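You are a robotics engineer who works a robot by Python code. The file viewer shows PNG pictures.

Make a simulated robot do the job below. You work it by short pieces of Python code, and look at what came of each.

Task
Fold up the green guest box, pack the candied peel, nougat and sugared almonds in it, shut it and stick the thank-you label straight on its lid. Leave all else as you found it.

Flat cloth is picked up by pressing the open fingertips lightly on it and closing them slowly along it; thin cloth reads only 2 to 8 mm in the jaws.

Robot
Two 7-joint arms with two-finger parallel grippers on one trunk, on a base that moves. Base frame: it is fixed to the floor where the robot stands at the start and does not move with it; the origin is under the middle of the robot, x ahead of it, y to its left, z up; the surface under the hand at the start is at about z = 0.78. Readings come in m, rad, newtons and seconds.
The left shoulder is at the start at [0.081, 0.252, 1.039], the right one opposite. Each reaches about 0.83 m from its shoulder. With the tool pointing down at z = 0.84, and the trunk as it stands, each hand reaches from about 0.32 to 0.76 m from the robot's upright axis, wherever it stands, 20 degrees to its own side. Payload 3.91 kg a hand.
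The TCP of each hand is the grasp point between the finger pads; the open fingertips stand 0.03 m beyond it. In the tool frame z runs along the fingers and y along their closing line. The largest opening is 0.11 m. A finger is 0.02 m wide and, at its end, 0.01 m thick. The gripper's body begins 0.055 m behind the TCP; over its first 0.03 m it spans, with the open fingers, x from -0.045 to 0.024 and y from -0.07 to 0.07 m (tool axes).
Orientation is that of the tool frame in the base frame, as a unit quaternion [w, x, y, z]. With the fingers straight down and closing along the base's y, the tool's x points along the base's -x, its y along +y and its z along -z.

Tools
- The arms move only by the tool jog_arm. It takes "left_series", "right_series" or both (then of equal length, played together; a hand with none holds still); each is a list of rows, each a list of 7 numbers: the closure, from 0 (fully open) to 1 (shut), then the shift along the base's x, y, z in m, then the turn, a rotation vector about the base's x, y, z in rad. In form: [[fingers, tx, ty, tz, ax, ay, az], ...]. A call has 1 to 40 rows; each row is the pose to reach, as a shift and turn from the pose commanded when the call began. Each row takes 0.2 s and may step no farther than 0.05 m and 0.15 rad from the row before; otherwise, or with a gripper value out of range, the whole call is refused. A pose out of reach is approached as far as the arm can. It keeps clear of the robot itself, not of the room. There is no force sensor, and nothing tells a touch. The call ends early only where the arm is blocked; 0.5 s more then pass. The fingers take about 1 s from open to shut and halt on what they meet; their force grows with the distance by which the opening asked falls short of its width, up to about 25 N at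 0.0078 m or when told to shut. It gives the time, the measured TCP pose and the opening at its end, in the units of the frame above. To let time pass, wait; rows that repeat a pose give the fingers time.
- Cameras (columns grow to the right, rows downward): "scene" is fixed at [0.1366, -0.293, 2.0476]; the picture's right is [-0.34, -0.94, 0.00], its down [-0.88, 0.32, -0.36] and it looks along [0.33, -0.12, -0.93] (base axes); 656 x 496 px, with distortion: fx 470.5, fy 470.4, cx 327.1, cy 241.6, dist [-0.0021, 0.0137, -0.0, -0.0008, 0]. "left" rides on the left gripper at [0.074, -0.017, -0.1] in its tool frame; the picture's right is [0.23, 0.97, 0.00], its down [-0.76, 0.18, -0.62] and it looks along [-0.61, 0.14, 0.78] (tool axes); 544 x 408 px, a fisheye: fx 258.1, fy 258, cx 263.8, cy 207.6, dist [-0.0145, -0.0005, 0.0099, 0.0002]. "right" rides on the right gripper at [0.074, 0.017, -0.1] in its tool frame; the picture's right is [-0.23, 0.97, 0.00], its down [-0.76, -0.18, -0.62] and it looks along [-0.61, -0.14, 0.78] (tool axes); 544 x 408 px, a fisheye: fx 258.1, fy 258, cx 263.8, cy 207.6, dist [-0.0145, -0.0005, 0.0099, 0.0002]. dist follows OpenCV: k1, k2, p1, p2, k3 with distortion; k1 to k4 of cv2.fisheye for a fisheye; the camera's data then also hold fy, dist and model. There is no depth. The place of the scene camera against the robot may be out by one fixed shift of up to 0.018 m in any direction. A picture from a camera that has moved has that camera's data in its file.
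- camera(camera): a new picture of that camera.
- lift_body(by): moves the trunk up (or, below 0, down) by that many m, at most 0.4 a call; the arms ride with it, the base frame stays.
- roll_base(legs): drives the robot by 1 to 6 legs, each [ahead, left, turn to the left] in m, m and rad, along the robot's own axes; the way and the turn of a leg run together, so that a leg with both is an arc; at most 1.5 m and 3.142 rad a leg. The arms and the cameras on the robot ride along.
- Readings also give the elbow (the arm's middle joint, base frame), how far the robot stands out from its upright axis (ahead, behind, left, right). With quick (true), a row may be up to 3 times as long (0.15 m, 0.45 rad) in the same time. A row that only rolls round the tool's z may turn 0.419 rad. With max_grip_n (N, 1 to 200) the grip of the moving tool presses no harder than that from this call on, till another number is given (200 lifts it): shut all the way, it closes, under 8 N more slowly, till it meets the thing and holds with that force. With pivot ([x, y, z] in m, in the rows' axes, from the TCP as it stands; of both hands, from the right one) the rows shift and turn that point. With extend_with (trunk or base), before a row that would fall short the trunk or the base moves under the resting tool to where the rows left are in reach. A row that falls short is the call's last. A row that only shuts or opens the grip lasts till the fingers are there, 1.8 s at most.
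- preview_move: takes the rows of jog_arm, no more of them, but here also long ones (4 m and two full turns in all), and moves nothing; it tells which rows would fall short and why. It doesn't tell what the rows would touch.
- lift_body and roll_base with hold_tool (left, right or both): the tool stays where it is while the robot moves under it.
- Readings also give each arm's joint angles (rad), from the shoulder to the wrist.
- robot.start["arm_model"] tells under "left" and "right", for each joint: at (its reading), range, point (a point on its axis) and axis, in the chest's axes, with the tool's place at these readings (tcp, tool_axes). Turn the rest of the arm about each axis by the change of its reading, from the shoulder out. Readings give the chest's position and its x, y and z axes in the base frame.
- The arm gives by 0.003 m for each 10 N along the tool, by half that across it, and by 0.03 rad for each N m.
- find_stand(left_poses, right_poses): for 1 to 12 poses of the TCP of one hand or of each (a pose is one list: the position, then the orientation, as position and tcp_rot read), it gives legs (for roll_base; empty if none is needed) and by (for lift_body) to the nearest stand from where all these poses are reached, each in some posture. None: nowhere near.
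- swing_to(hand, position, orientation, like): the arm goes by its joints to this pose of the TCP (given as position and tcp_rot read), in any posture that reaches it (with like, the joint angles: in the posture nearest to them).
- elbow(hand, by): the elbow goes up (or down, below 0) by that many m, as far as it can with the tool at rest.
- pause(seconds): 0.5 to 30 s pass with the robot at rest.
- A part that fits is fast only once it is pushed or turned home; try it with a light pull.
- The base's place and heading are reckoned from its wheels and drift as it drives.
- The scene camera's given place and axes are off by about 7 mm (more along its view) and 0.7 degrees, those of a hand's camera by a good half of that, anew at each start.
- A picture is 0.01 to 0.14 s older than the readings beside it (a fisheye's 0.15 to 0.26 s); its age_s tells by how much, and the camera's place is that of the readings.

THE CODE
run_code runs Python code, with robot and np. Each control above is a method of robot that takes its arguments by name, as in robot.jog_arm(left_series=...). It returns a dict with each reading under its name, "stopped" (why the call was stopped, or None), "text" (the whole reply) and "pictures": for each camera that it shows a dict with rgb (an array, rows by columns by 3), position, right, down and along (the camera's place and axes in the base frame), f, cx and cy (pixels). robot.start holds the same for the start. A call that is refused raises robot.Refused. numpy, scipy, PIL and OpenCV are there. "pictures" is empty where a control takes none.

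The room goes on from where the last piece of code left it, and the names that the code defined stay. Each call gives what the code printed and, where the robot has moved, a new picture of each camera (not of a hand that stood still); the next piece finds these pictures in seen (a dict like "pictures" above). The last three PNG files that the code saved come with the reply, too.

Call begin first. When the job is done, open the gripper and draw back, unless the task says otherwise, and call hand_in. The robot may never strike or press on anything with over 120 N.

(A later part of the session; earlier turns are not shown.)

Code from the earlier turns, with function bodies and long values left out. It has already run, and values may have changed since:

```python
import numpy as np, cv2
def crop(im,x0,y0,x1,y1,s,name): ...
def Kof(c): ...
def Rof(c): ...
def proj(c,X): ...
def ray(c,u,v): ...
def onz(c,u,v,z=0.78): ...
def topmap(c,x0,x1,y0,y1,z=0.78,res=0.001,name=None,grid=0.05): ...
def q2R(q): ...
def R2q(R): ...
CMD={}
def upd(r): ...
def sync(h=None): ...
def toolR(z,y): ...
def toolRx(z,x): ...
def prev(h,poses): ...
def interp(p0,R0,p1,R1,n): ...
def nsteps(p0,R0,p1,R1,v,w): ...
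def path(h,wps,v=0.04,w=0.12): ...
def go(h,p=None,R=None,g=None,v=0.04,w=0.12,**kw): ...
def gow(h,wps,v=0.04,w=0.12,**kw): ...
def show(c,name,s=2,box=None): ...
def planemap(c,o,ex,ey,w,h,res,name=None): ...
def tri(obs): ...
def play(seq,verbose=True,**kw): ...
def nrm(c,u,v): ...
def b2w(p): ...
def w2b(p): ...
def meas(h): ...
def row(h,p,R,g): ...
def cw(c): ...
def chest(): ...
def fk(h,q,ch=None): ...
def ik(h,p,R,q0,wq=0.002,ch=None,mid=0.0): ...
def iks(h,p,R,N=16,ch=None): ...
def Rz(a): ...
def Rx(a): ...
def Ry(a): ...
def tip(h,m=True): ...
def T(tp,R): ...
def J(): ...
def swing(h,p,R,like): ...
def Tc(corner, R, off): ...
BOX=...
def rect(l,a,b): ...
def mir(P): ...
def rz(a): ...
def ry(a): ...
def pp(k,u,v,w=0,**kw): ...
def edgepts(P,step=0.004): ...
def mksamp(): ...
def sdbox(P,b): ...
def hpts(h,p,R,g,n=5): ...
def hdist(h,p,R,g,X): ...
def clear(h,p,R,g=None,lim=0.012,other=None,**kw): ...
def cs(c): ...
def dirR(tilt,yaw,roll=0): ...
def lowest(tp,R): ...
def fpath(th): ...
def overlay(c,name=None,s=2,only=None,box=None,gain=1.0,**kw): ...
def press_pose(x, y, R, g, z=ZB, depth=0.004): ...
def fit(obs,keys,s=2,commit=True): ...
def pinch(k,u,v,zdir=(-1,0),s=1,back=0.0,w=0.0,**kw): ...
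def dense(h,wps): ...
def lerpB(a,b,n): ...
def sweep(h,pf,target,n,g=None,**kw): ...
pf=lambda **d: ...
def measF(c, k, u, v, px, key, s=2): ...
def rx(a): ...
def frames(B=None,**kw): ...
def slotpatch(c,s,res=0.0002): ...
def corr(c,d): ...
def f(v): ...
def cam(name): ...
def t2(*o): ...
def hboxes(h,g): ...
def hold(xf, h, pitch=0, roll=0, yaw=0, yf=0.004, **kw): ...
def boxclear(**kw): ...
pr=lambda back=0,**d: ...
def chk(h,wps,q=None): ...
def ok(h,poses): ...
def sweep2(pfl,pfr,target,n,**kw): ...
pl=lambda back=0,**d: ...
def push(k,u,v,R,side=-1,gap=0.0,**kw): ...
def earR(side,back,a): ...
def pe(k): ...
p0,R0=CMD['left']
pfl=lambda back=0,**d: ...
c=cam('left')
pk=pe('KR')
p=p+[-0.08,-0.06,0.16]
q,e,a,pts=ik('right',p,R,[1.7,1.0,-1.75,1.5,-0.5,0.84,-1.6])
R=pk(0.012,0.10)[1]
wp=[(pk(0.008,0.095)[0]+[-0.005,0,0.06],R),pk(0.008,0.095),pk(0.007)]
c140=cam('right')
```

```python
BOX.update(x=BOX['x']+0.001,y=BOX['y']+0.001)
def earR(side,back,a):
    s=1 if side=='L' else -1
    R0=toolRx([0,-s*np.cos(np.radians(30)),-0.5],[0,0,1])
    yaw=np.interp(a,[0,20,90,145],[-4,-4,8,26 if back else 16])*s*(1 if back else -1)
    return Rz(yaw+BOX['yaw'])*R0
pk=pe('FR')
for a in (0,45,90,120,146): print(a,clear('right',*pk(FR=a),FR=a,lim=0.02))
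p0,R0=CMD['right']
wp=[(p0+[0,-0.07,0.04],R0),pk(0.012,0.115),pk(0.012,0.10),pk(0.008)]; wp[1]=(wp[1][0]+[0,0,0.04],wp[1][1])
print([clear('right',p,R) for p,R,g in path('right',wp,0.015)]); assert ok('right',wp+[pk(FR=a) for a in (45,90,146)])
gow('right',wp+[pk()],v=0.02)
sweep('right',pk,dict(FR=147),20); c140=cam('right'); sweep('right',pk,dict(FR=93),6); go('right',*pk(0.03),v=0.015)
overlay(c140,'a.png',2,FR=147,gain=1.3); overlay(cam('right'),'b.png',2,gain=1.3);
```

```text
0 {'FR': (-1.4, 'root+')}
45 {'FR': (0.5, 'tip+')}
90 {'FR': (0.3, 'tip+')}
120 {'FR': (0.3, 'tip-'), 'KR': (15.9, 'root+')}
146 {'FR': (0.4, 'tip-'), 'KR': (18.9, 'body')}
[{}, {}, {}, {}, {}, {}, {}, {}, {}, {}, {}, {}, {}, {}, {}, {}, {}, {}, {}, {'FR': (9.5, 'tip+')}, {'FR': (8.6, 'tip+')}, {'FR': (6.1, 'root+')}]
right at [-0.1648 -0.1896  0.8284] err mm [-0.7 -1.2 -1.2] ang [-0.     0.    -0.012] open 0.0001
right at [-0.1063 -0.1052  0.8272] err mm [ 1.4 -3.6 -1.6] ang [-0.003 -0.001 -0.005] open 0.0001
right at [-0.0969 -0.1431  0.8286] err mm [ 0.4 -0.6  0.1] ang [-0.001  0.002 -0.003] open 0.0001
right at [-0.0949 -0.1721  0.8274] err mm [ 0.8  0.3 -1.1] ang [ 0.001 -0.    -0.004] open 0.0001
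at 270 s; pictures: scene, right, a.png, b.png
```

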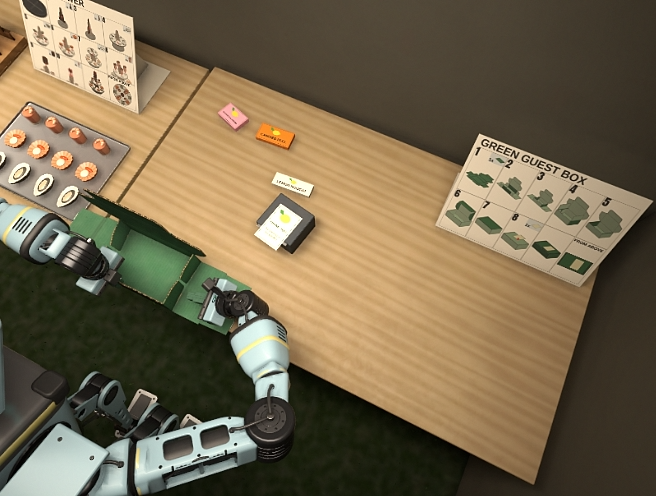

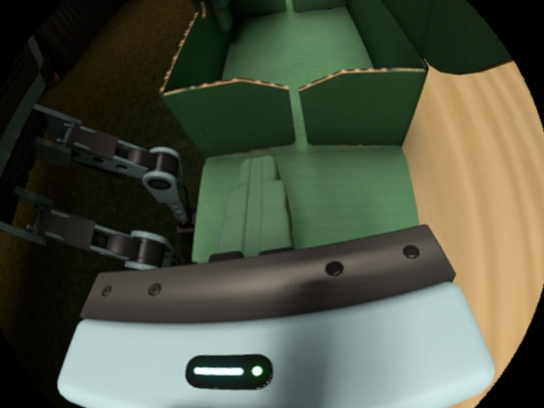

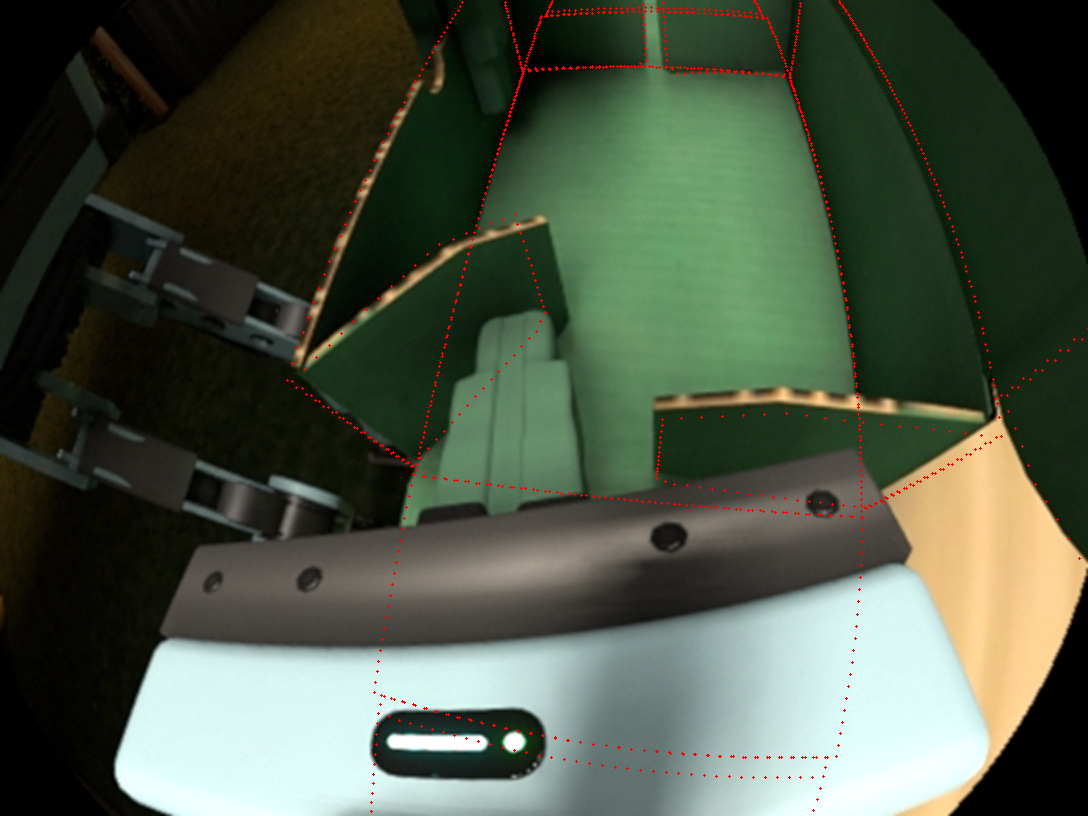

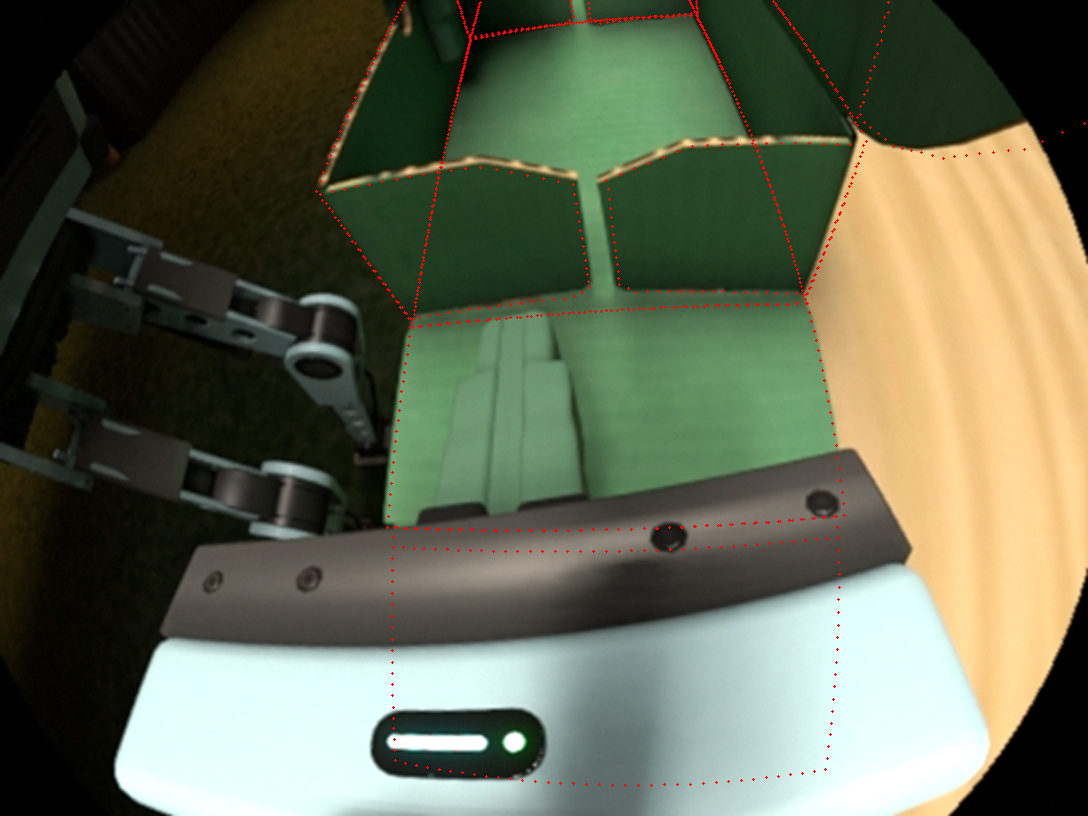

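```python
BOX.update(KR=94,FR=94)
p0,R0=CMD['right']
Rn=Rz(-25)*toolRx([0,np.cos(np.radians(30)),-0.5],[0,0,1])
pn=lambda gap=0,**d: push('lid',0.08,-0.095,Rn,side=1,gap=gap,**d)
wp=[(p0+[0,-0.03,0.10],R0),pn(0.03),pn(0.0)]
print([clear('right',p,R) for p,R,g in path('right',wp,0.02)],clear('right',*pn(K=80,lid=-5),K=80,lid=-5))
```

```text
[{}, {}, {}, {}, {}, {}, {}, {}, {}, {}, {}, {}, {'DR': (8.8, 'body')}, {'lid': (-0.5, 'tip+'), 'DR': (3.0, 'body')}] {'lid': (-0.2, 'tip+'), 'DR': (2.8, 'tip+')}
at 270 s; pictures: none, as the robot has not moved
```

```python
wp2=[pn(K=k,lid=l) for k,l in((87,-2),(84,-4),(81,-6),(78,-8))]
assert ok('right',wp+wp2)
gow('right',wp,v=0.03); gow('right',wp2,v=0.01); c1=cam('right'); gow('right',wp2[::-1]+[pn(0.03)],v=0.01)
Rv=toolRx([0,np.cos(np.radians(15)),-np.sin(np.radians(15))],[0,0,1])
go('right',[0.0,-0.26,0.95],Rv,0.0)
overlay(c1,'a.png',2,K=78,lid=-8,gain=1.3); cR=cam('right'); overlay(cR,'b.png',2,gain=1.3,K=90);
```

```text
right at [-0.0203 -0.1143  0.9536] err mm [ 1.  -0.7 -1.7] ang [ 0.001  0.    -0.006] open 0.0001
right at [ 0.0258 -0.1136  0.9519] err mm [-0.4 -0.1 -0.4] ang [ 0.001  0.    -0.006] open 0.0001
right at [-0.0503 -0.1135  0.9542] err mm [ 1.   0.  -0.8] ang [-0.    -0.001 -0.007] open 0.0001
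right at [-0.0002 -0.2592  0.95  ] err mm [-0.2  0.8  0. ] ang [ 0.004  0.005 -0.007] open 0.1102
at 280 s; pictures: scene, right, a.png, b.png
```

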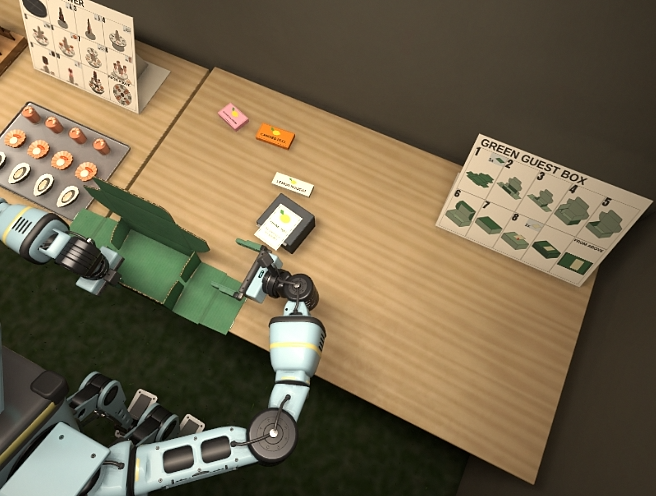

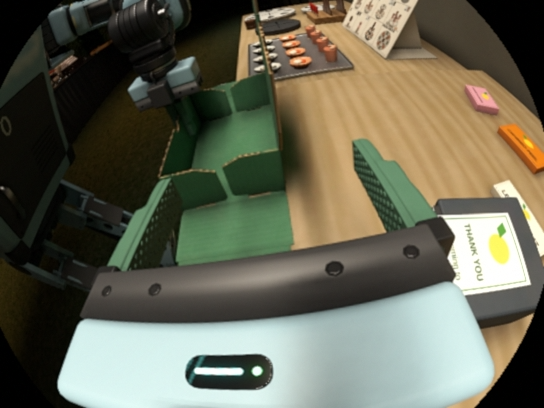

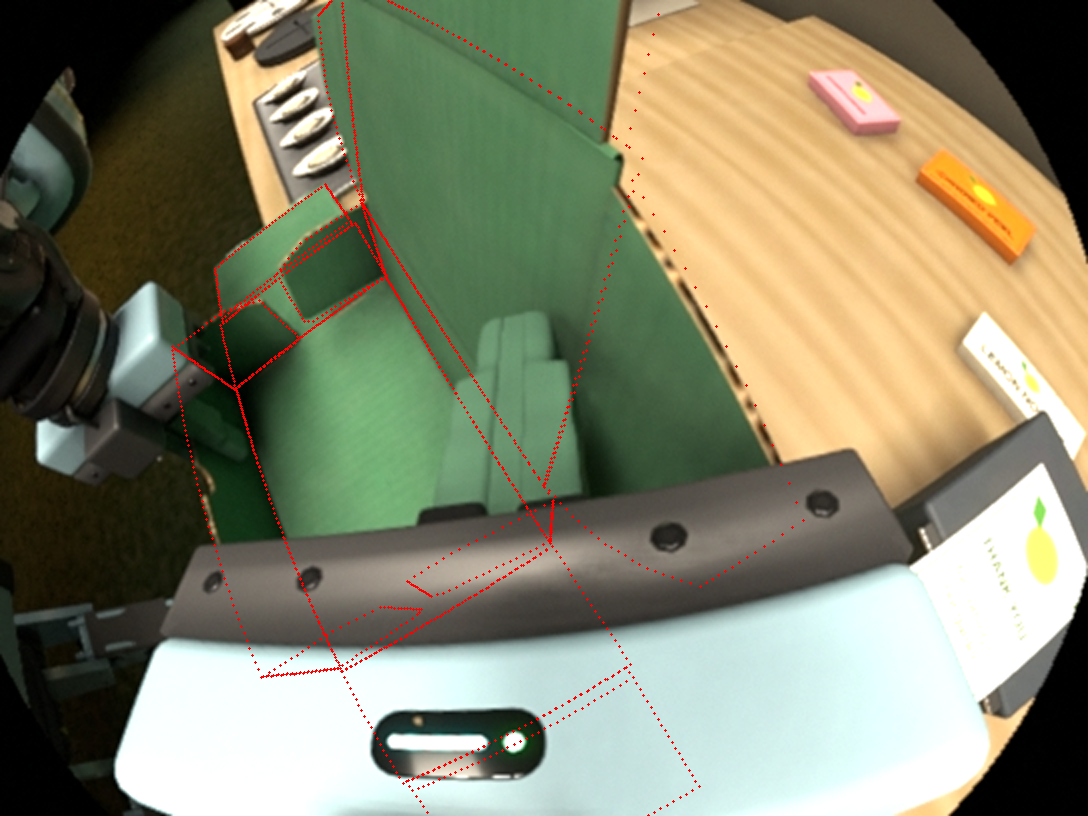

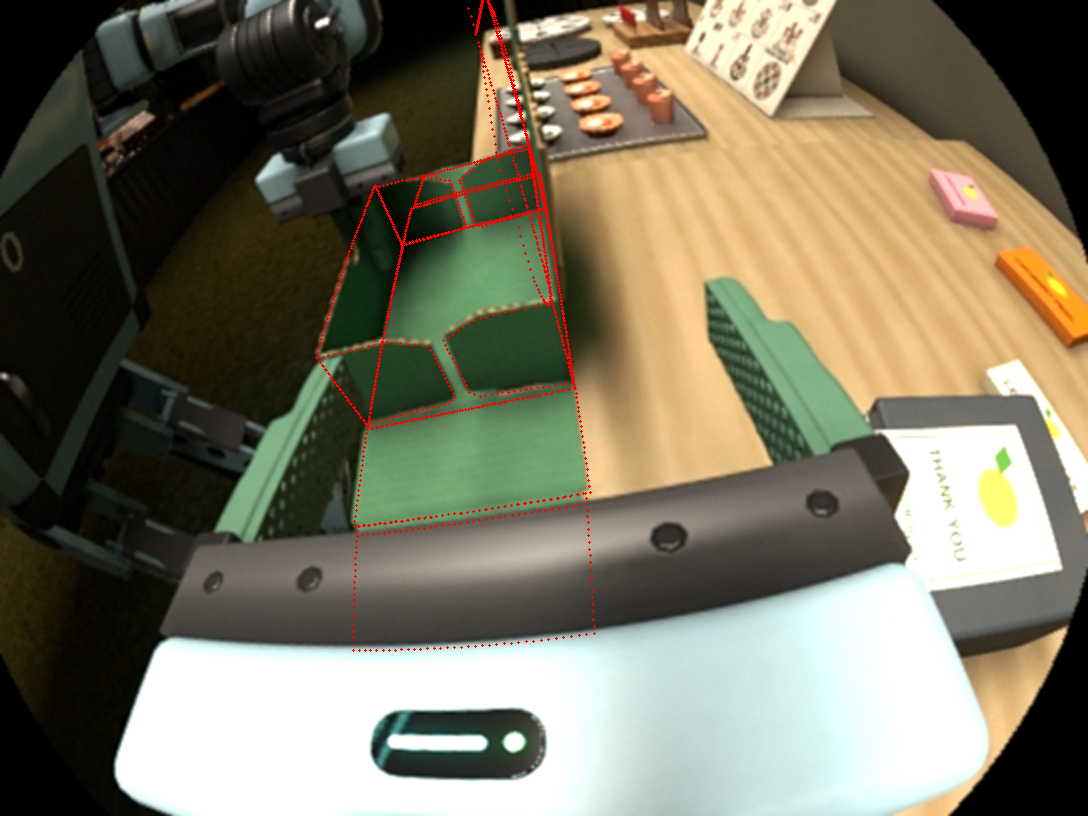

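```python
BOX.update(K=88,lid=-2)
ps=lambda back=0,**d: pinch('IR',0.035,-0.008,s=1,back=back,**d)
s1=hold(-0.150,0.09,0,0,0,yf=0.005)
p,R=ps(0.075,**s1); print(p,R.as_matrix())
wp=[(np.array([-0.05,-0.36,0.96]),Rv),(p+[0,-0.01,0.05],R),(p,R)]
print(ok('right',wp+[ps(**s1)]+[ps(**hold(-0.15,0.04,0,0,0,yf=0.005,SR=45)),ps(**hold(-0.15,0.0,0,0,0,yf=0.005,SR=90))]))
chk('right',wp+[ps(**s1)]+[ps(**hold(-0.15,0.04,0,0,0,yf=0.005,SR=45)),ps(**hold(-0.15,0.0,0,0,0,yf=0.005,SR=90))]);
```

```text
[-0.0805 -0.342   0.8714] [[-1.  0. -0.]
 [-0.  0.  1.]
 [ 0.  1.  0.]]
True
[ 1.62  1.19 -1.39  1.38 -0.33  1.34 -1.75] 0.0 0.0 elb [-0.35 -0.57  1.08] wr [-0.05 -0.54  1.01]
[ 0.77  0.66  0.04  1.36 -0.93  1.74 -2.97] 0.0 0.0 elb [-0.38 -0.47  0.89] wr [-0.08 -0.54  0.92]
[ 0.8   0.38  0.33  1.27 -1.28  1.98 -2.97] 0.001 0.01 elb [-0.36 -0.4   0.86] wr [-0.08 -0.53  0.87]
[ 0.75  0.25  0.27  1.44 -1.34  1.87 -2.92] 0.0 0.0 elb [-0.37 -0.36  0.84] wr [-0.08 -0.46  0.87]
[ 0.93  0.37 -0.03  1.9  -1.81  1.97 -2.46] 0.0 0.0 elb [-0.32 -0.39  0.87] wr [-0.08 -0.36  1.06]
[ 1.58  0.41 -1.05  1.85 -1.91  1.98 -1.89] 0.0 0.0 elb [-0.2  -0.38  1.01] wr [-0.08 -0.12  1.12]
at 280 s; pictures: scene
```

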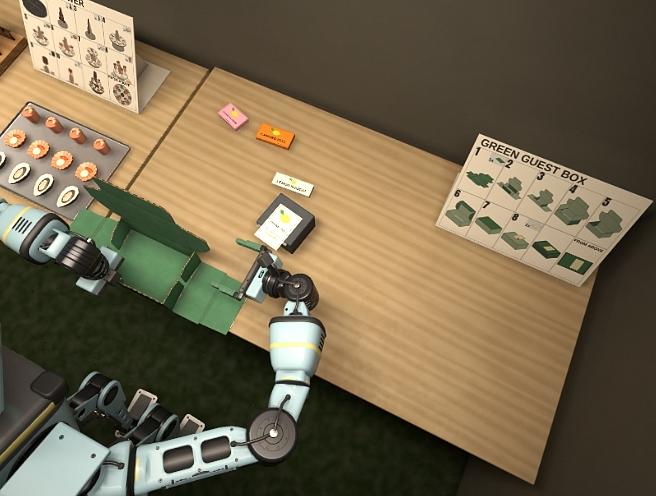

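```python
for a_ in (0,25):
  for roll in (0,-15):
    s1=hold(-0.150,0.09 if roll==0 else 0.11,0,roll,0,yf=0.005)
    zd=(-np.cos(np.radians(a_)),np.sin(np.radians(a_)))
    print(a_,roll,boxclear(**s1))
    pf_=lambda back=0,**d: pinch('IR',0.035,0.0,zdir=zd,s=1,back=back,**d)
    chk('right',[pf_(0.06,**s1),pf_(**s1),pf_(**hold(-0.15,0.04,0,0,0,yf=0.005,SR=45)),pf_(**hold(-0.15,0.0,0,0,0,yf=0.005,SR=90))],q=[1.7,1.1,-1.5,1.4,2.6,-1.3,0]);
```

```text
0 0 {}
[ 1.11  1.01 -0.98  1.27  2.83 -1.41 -0.36] 0.0 0.0 elb [-0.36 -0.54  0.99] wr [-0.07 -0.52  0.87]
[ 1.1   0.97 -0.99  1.41  2.81 -1.24 -0.33] 0.0 0.0 elb [-0.35 -0.53  0.98] wr [-0.07 -0.46  0.87]
[ 1.51  1.05 -1.12  1.87  1.94 -1.12  0.62] 0.0 0.0 elb [-0.32 -0.54  1.05] wr [-0.07 -0.36  1.06]
[ 1.91  0.5  -1.45  1.82  1.48 -1.65  1.3 ] 0.0 0.0 elb [-0.18 -0.4   1.1 ] wr [-0.07 -0.12  1.12]
0 -15 {}
[ 1.66  1.25 -1.41  1.61  2.81 -1.18 -0.11] 0.0 0.0 elb [-0.36 -0.58  1.09] wr [-0.07 -0.5   1.03]
[ 1.64  1.18 -1.43  1.71  2.78 -1.01 -0.09] 0.0 0.0 elb [-0.35 -0.57  1.08] wr [-0.07 -0.44  1.01]
[ 1.91  1.08 -1.62  1.87  2.14 -0.93  0.51] 0.0 0.0 elb [-0.31 -0.55  1.11] wr [-0.07 -0.36  1.06]
[ 2.25  0.47 -1.87  1.82  1.71 -1.33  1.3 ] 0.0 0.0 elb [-0.18 -0.39  1.19] wr [-0.07 -0.12  1.12]
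25 0 {}
[ 0.39  1.09 -0.34  1.76  2.83 -0.85 -0.38] 0.0 0.0 elb [-0.47 -0.56  0.97] wr [-0.19 -0.49  0.87]
[ 0.55  1.   -0.48  1.78  2.72 -0.72 -0.29] 0.0 0.0 elb [-0.45 -0.54  0.95] wr [-0.17 -0.44  0.87]
[ 0.87  0.99 -0.47  2.21  1.29 -1.01  0.98] 0.0 0.0 elb [-0.39 -0.54  0.97] wr [-0.17 -0.34  1.05]
[ 1.44  0.44 -1.04  2.15  0.74 -1.95  1.27] 0.0 0.0 elb [-0.22 -0.39  0.97] wr [-0.17 -0.12  1.1 ]
25 -15 {}
[ 0.46  1.48 -0.31  2.07  2.83 -0.58 -0.18] 0.0 0.0 elb [-0.46 -0.6   1.1 ] wr [-0.19 -0.47  1.02]
[ 0.82  1.28 -0.62  2.07  2.42 -0.5   0.17] 0.0 0.0 elb [-0.43 -0.58  1.04] wr [-0.17 -0.42  1.01]
[ 1.03  1.11 -0.7   2.21  1.32 -0.86  1.03] 0.0 0.0 elb [-0.38 -0.56  1.01] wr [-0.17 -0.34  1.05]
[ 1.57  0.5  -1.18  2.15  0.84 -1.86  1.37] 0.0 0.0 elb [-0.21 -0.41  1.01] wr [-0.17 -0.12  1.1 ]
at 280 s; pictures: none, as the robot has not moved
```

```python
s1=hold(-0.150,0.095,0,-8,0,yf=0.005); print(boxclear(**s1))
p,R=ps(0.065,**s1); pa=p+[-0.03,-0.02,0.07]
q,e,a,pts=ik('right',pa,R,[1.4,1.15,-1.15,1.45,2.75,-1.3,-0.2]); print(q,e,a,pa,pts[3])
go('right',[-0.10,-0.35,1.02],None,0.65)
swing('right',pa,R,q); J()
assert ok('right',[(p,R),ps(**s1),ps(**hold(-0.15,0.04,0,0,0,yf=0.005,SR=45)),ps(**hold(-0.15,0.0,0,0,0,yf=0.005,SR=90))])
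sweep('left',pfl,hold(-0.150,0.04,0,0,0,yf=0.005),4); sweep('left',pfl,s1,6)
go('right',p,R,v=0.02); J()
cR=cam('right'); overlay(cR,'a.png',2,gain=1.3); overlay(cam('left'),'b.png',2);
```

```text
{}
[ 1.1363  1.3306 -0.8462  1.6591  2.8323 -1.2956 -0.11  ] 2.3033914294134266e-05 0.00039368930994366656 [-0.1105 -0.3487  0.9933] [-0.4109 -0.5865  1.0696]
right at [-0.101  -0.3491  1.0201] err mm [-1.   0.9  0.1] ang [-0.002  0.001 -0.006] open 0.0387
right [-0.11   -0.3482  0.9936] [ 1.138  1.332 -0.845  1.662  2.833 -1.295 -0.105]
L [ 1.84   0.443 -1.681  1.99   1.344 -1.47   0.005] [-0.1733  0.351   1.0686] 
R [ 1.138  1.332 -0.845  1.662  2.833 -1.295 -0.105] [-0.4117 -0.5898  1.0659]
left at [-0.1466  0.0459  0.8816] err mm [2.4 0.9 0.2] ang [0.001 0.001 0.003] open 0.0027
left at [-0.1485  0.0528  0.9307] err mm [ 0.5 -0.2  0.5] ang [0.01  0.004 0.   ] open 0.0027
right at [-0.0806 -0.3292  0.9232] err mm [-0.1 -0.5 -0.1] ang [ 0.002 -0.006  0.001] open 0.0387
L [ 1.941  0.56  -1.52   2.096  1.518 -1.477 -0.031] [-0.1865  0.3832  1.1067] 
R [ 1.004  1.096 -0.702  1.492  2.63  -1.337 -0.113] [-0.381  -0.5561  1.0041]
at 290 s; pictures: scene, right, left, a.png, b.png
```

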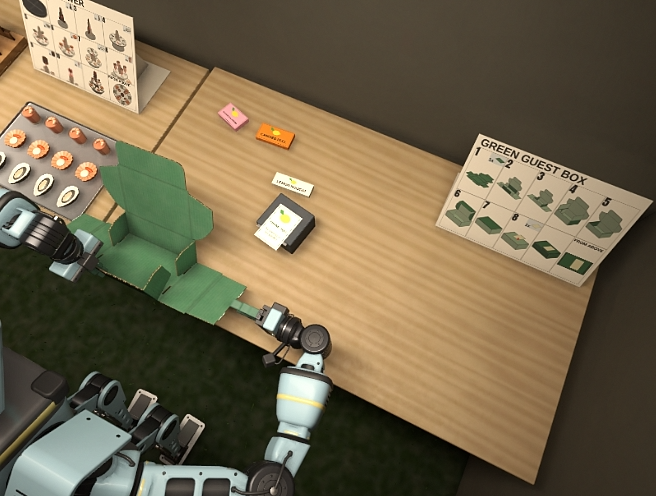

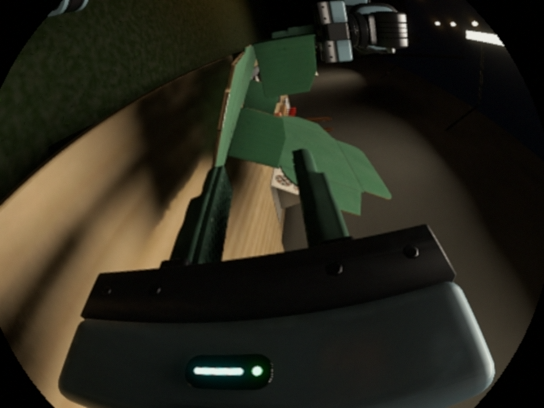

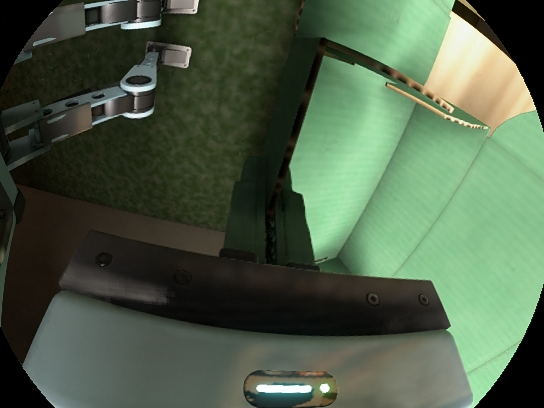

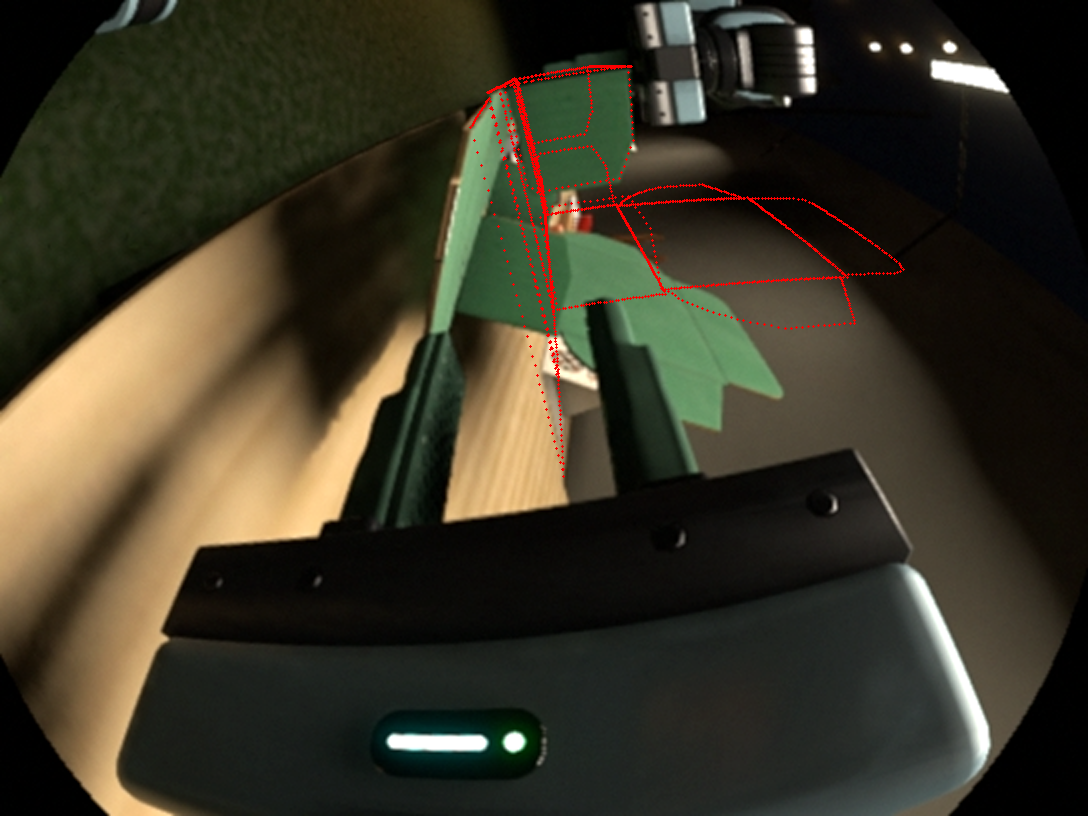

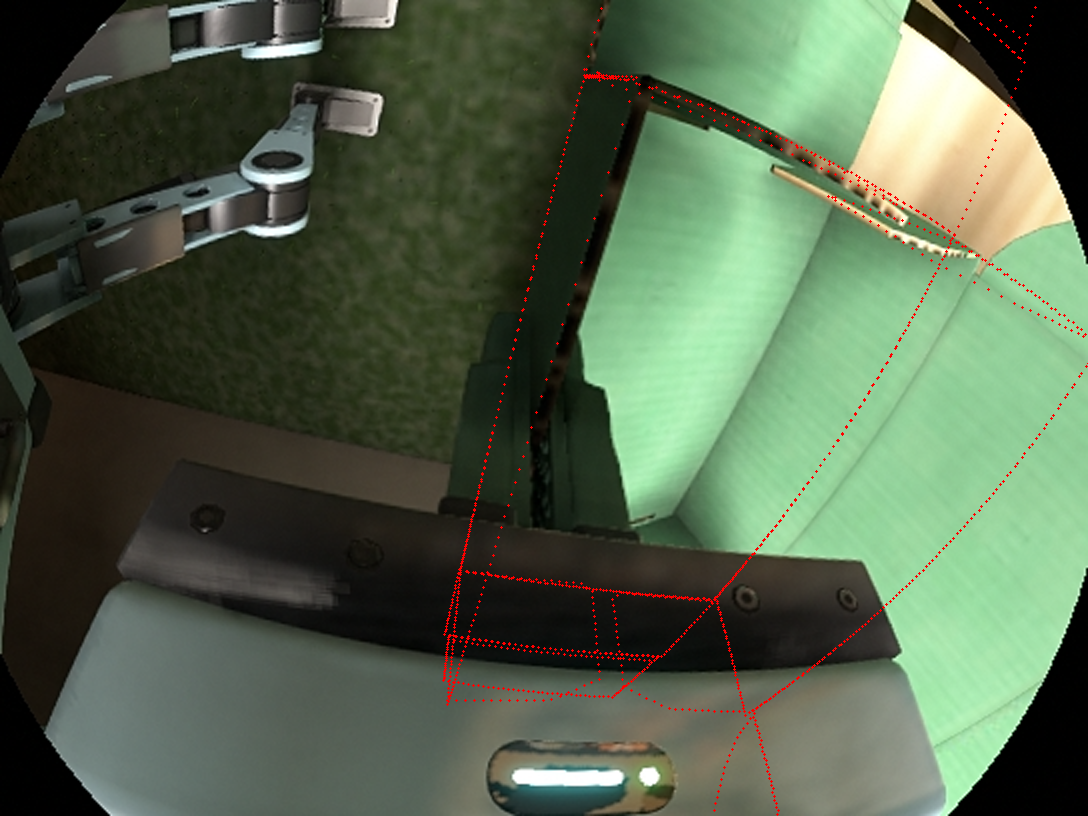

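```python
go('right',CMD['right'][0]+[0,-0.04,0.03])
sweep('left',pfl,hold(-0.150,0.05,0,0,0,yf=0.005),6); sweep('left',pfl,hold(-0.150,0.0,0,0,0,yf=0.005),8)
c0=cam('left'); go('left',g=0.5)
cR=cam('right'); cL=cam('left'); overlay(cR,'a.png',2,gain=1.3); overlay(cL,'b.png',2); overlay(c0,'c.png',2);
```

```text
right at [-0.0823 -0.3697  0.9533] err mm [-1.8 -0.9 -0. ] ang [-0.005 -0.007 -0.002] open 0.0387
left at [-0.1473  0.0438  0.8913] err mm [ 1.6 -1.2 -0.1] ang [0.002 0.003 0.002] open 0.0027
left at [-0.1474  0.0459  0.842 ] err mm [1.5 0.9 0.6] ang [-0.001  0.002  0.002] open 0.0027
left at [-0.1474  0.0458  0.8418] err mm [1.6 0.8 0.4] ang [-0.001  0.002  0.002] open 0.0548
at 296 s; pictures: scene, right, left, a.png, b.png, c.png
```

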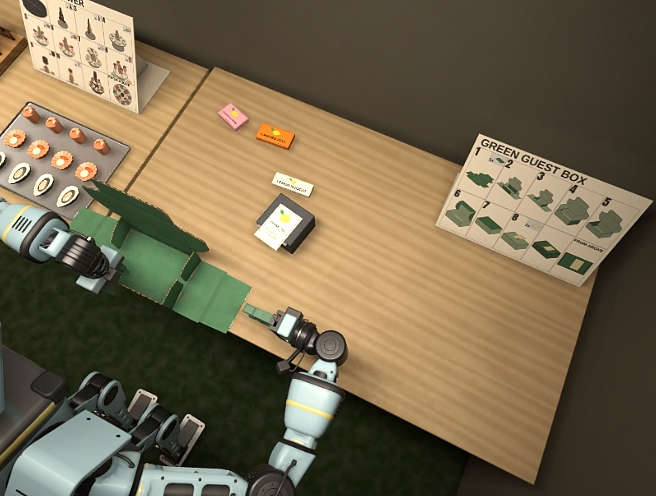

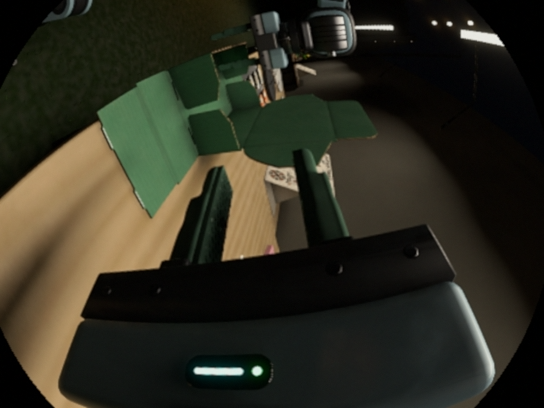

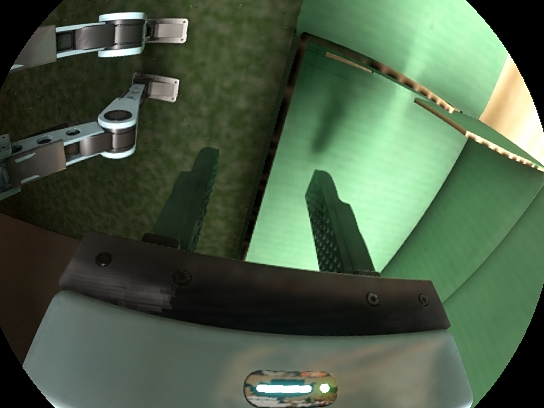

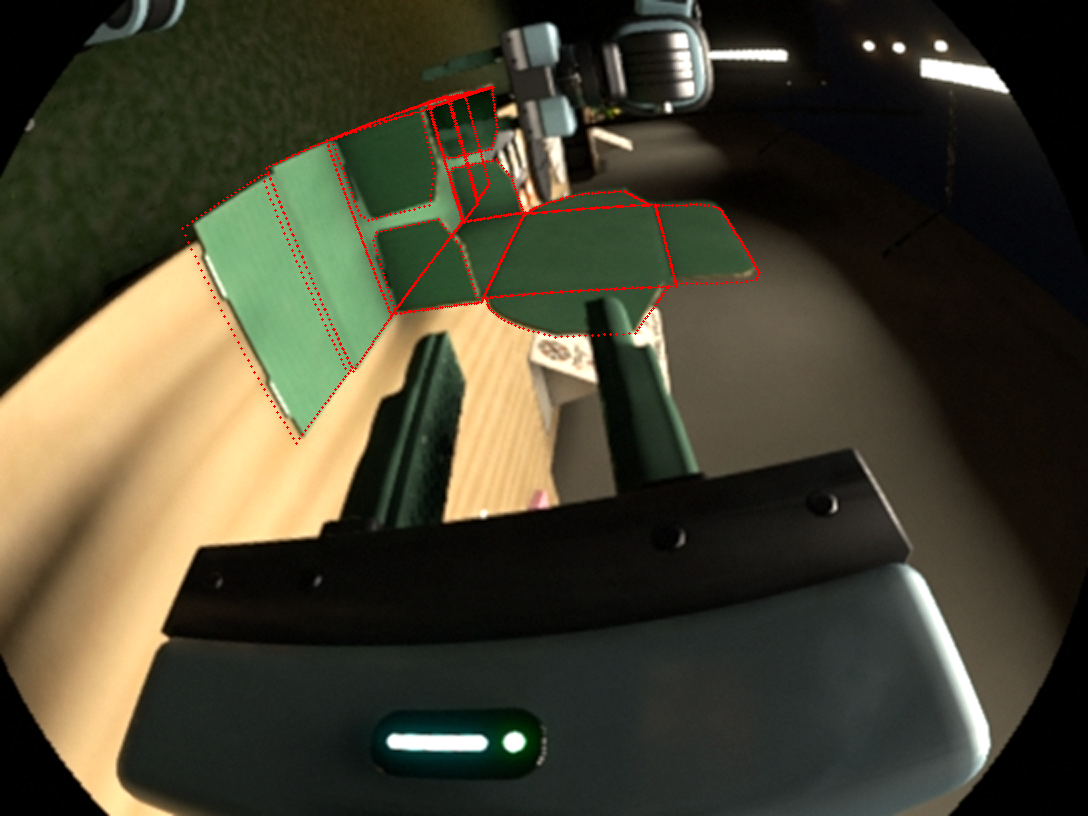

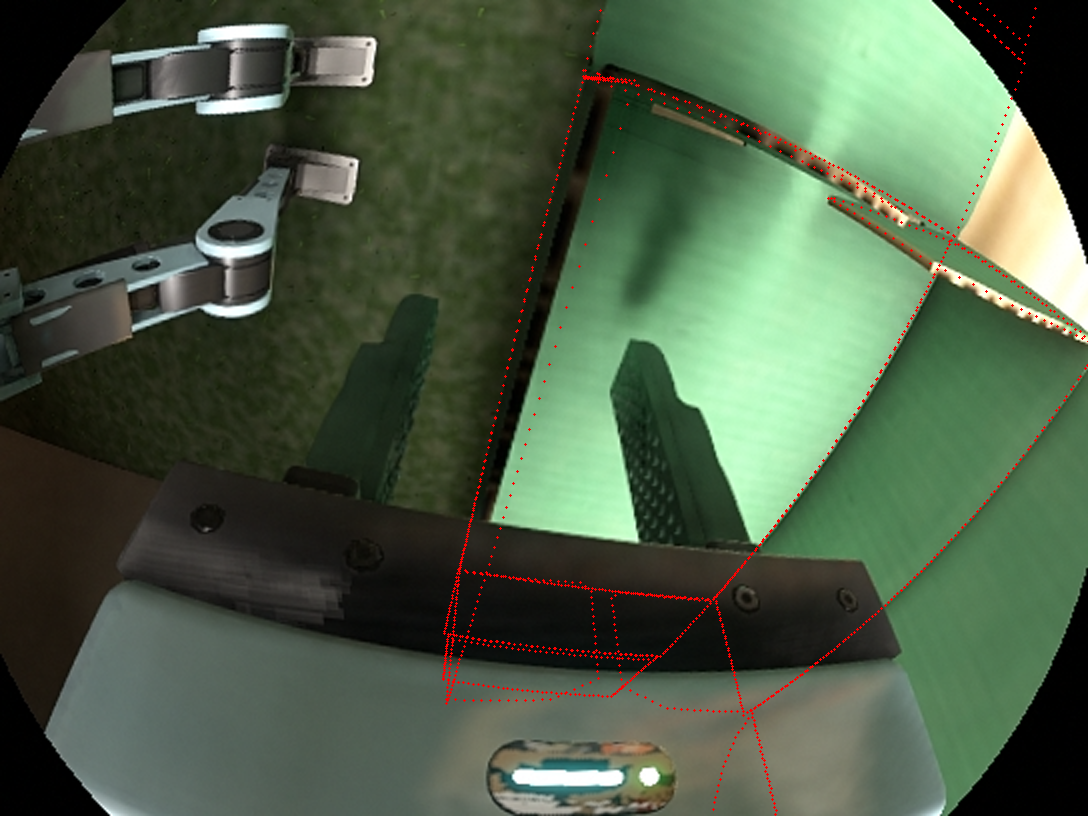

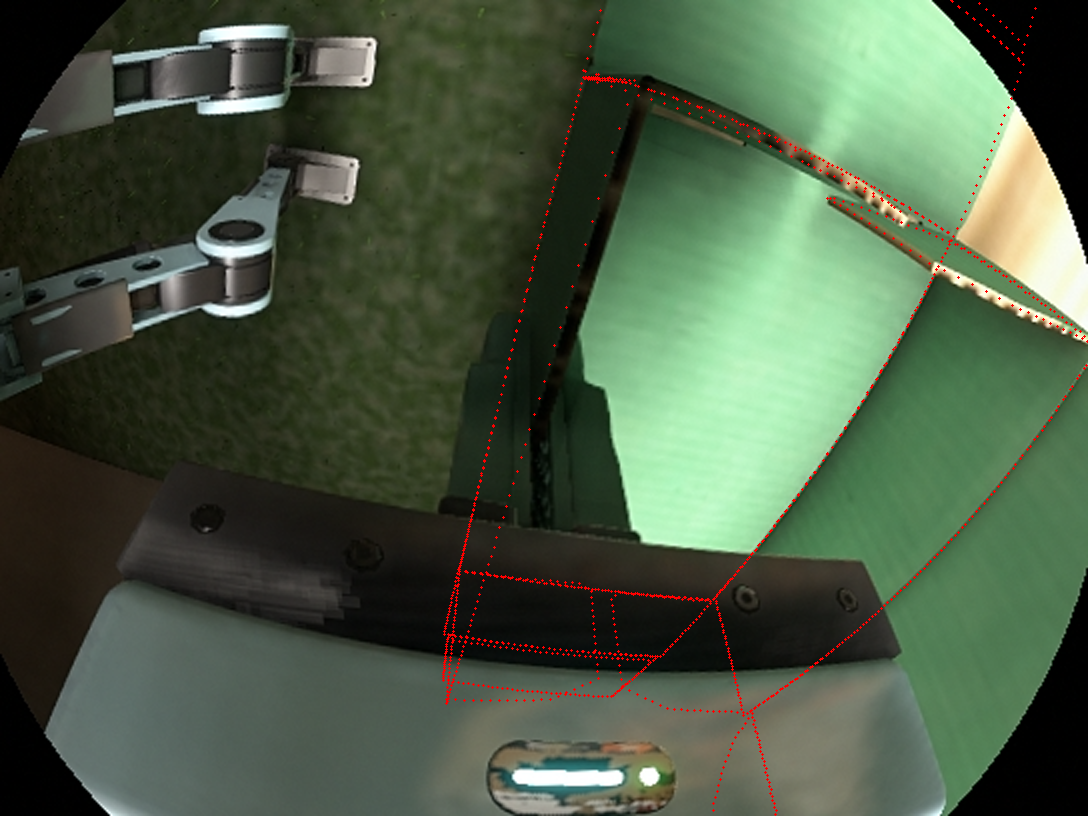

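```python
go('left',g=1.0)
s1=hold(-0.150,0.09,0,-6,0,yf=0.005,F=69)
assert ok('left',[pfl(**hold(-0.150,0.0,0,0,0,yf=0.005,F=72)),pfl(**s1)])
sweep('left',pfl,hold(-0.150,0.003,0,0,0,yf=0.005,F=72),5); sweep('left',pfl,hold(-0.150,0.04,0,0,0,yf=0.005,F=69),4); sweep('left',pfl,s1,6)
go('right',*ps(0.07),v=0.02)
cR=cam('right'); overlay(cR,'a.png',2,gain=1.3); overlay(cam('left'),'b.png',2);
```

```text
left at [-0.1473  0.0459  0.8417] err mm [1.6 0.9 0.3] ang [ 0.002 -0.001 -0.   ] open 0.0027
left at [-0.1682  0.0458  0.8411] err mm [ 0.3  0.8 -0.4] ang [0.006 0.007 0.003] open 0.0026
left at [-0.1721  0.046   0.8768] err mm [-0.6  1.  -0.6] ang [0.004 0.005 0.005] open 0.0026
left at [-0.1707  0.0499  0.9229] err mm [ 0.8 -0.7 -0. ] ang [0.009 0.001 0.003] open 0.0026
right at [-0.0797 -0.3351  0.9067] err mm [ 0.8  0.1 -0.4] ang [-0.001 -0.008  0.002] open 0.0387
at 302 s; pictures: scene, right, left, a.png, b.png
```

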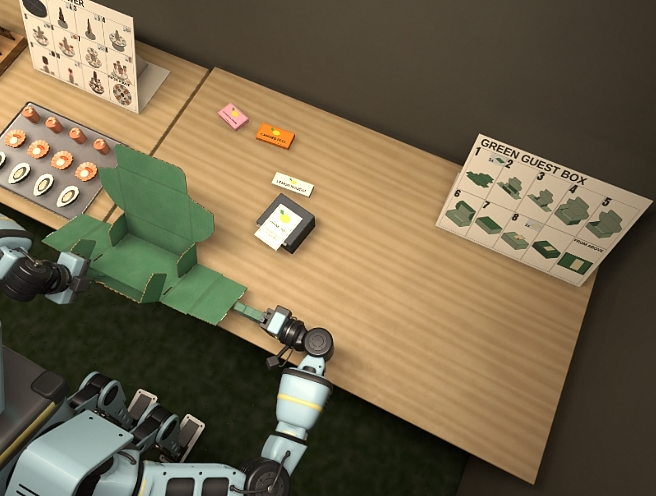

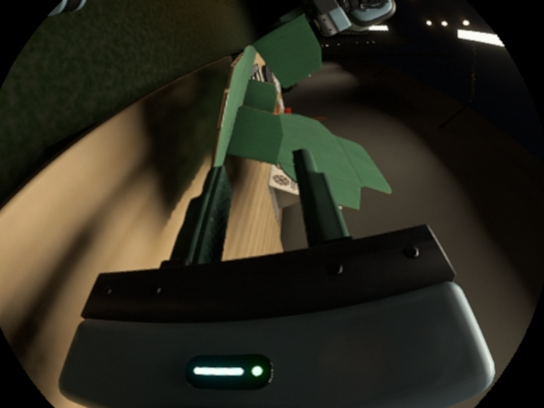

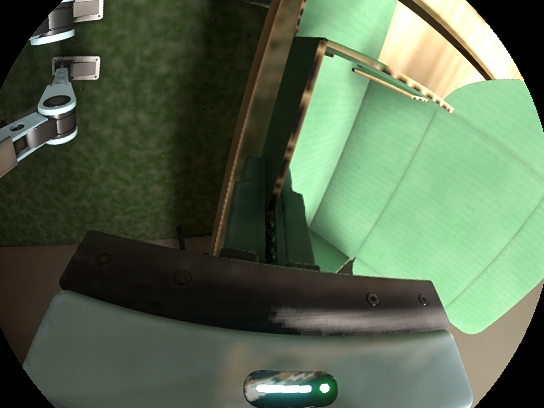

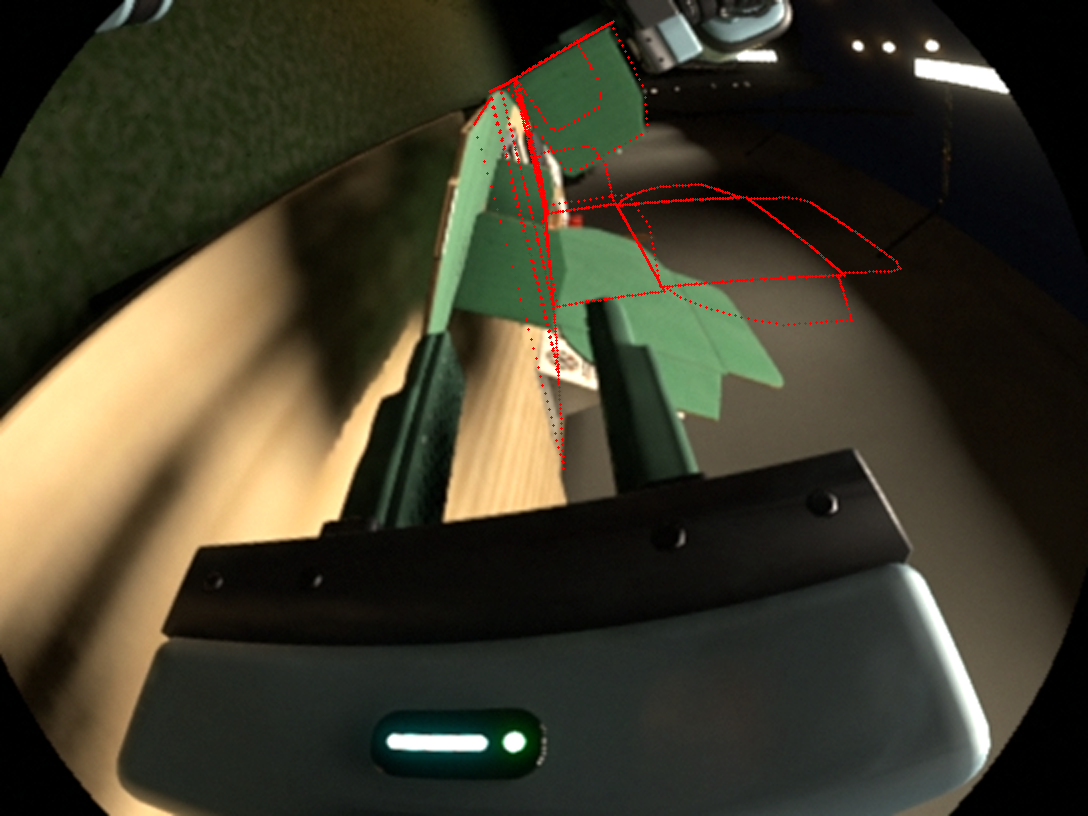

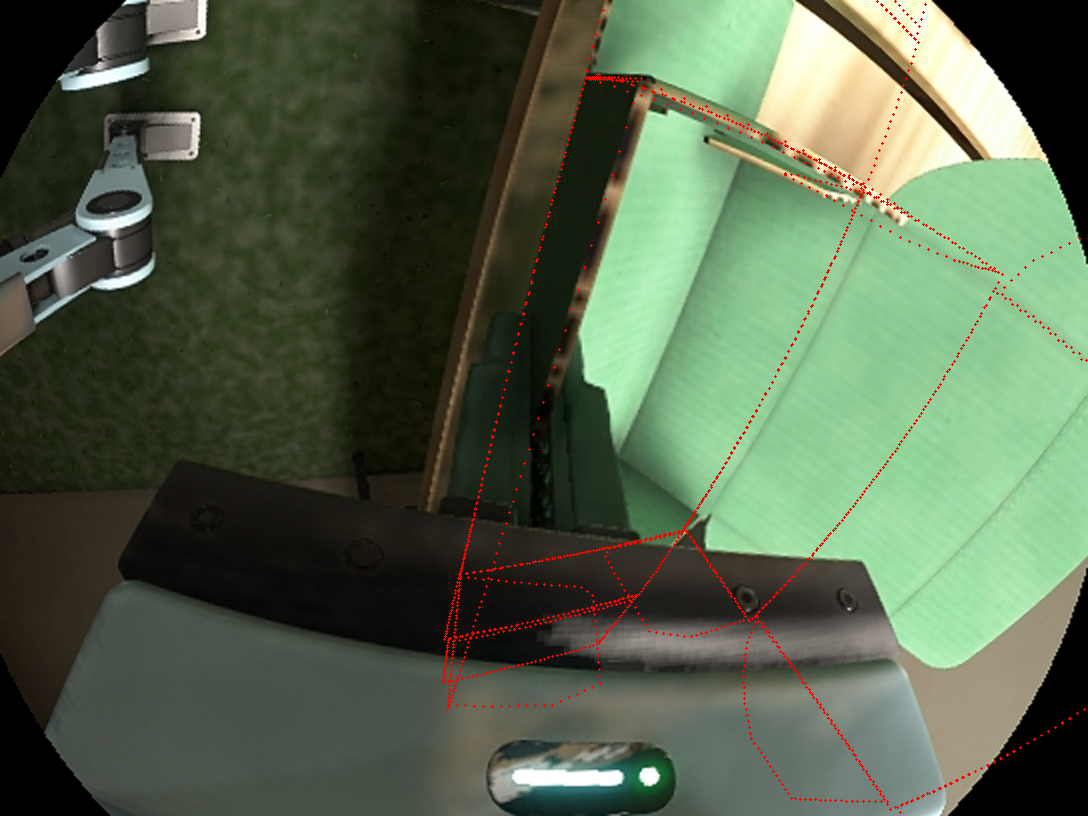

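```python
go('right',CMD['right'][0]+[0,-0.04,0.04])
sweep('left',pfl,hold(-0.150,0.05,0,0,0,yf=0.005),6); sweep('left',pfl,hold(-0.150,0.0,0,0,0,yf=0.005,F=75),8); sweep('left',pfl,dict(F=92),5)
upd(robot.pause(seconds=2)); go('left',g=0.4)
cR=cam('right'); cL=cam('left'); overlay(cR,'a.png',2,gain=1.3); overlay(cL,'b.png',2);
```

```text
right at [-0.0805 -0.3764  0.9458] err mm [ 0.  -1.3 -1.3] ang [-0.003 -0.006 -0.001] open 0.0387
left at [-0.1697  0.044   0.8879] err mm [ 1.8 -1.   0.5] ang [-0.001  0.003 -0.   ] open 0.0026
left at [-0.164   0.0457  0.8387] err mm [ 1.5  0.7 -0.7] ang [ 0.004  0.001 -0.002] open 0.0026
left at [-0.1473  0.0455  0.8422] err mm [0.6 0.5 0.8] ang [ 0.001  0.001 -0.005] open 0.0026
left at [-0.1465  0.045   0.8414] err mm [ 1.4 -0.   0. ] ang [ 0.003 -0.001 -0.003] open 0.0655
at 311 s; pictures: scene, right, left, a.png, b.png
```

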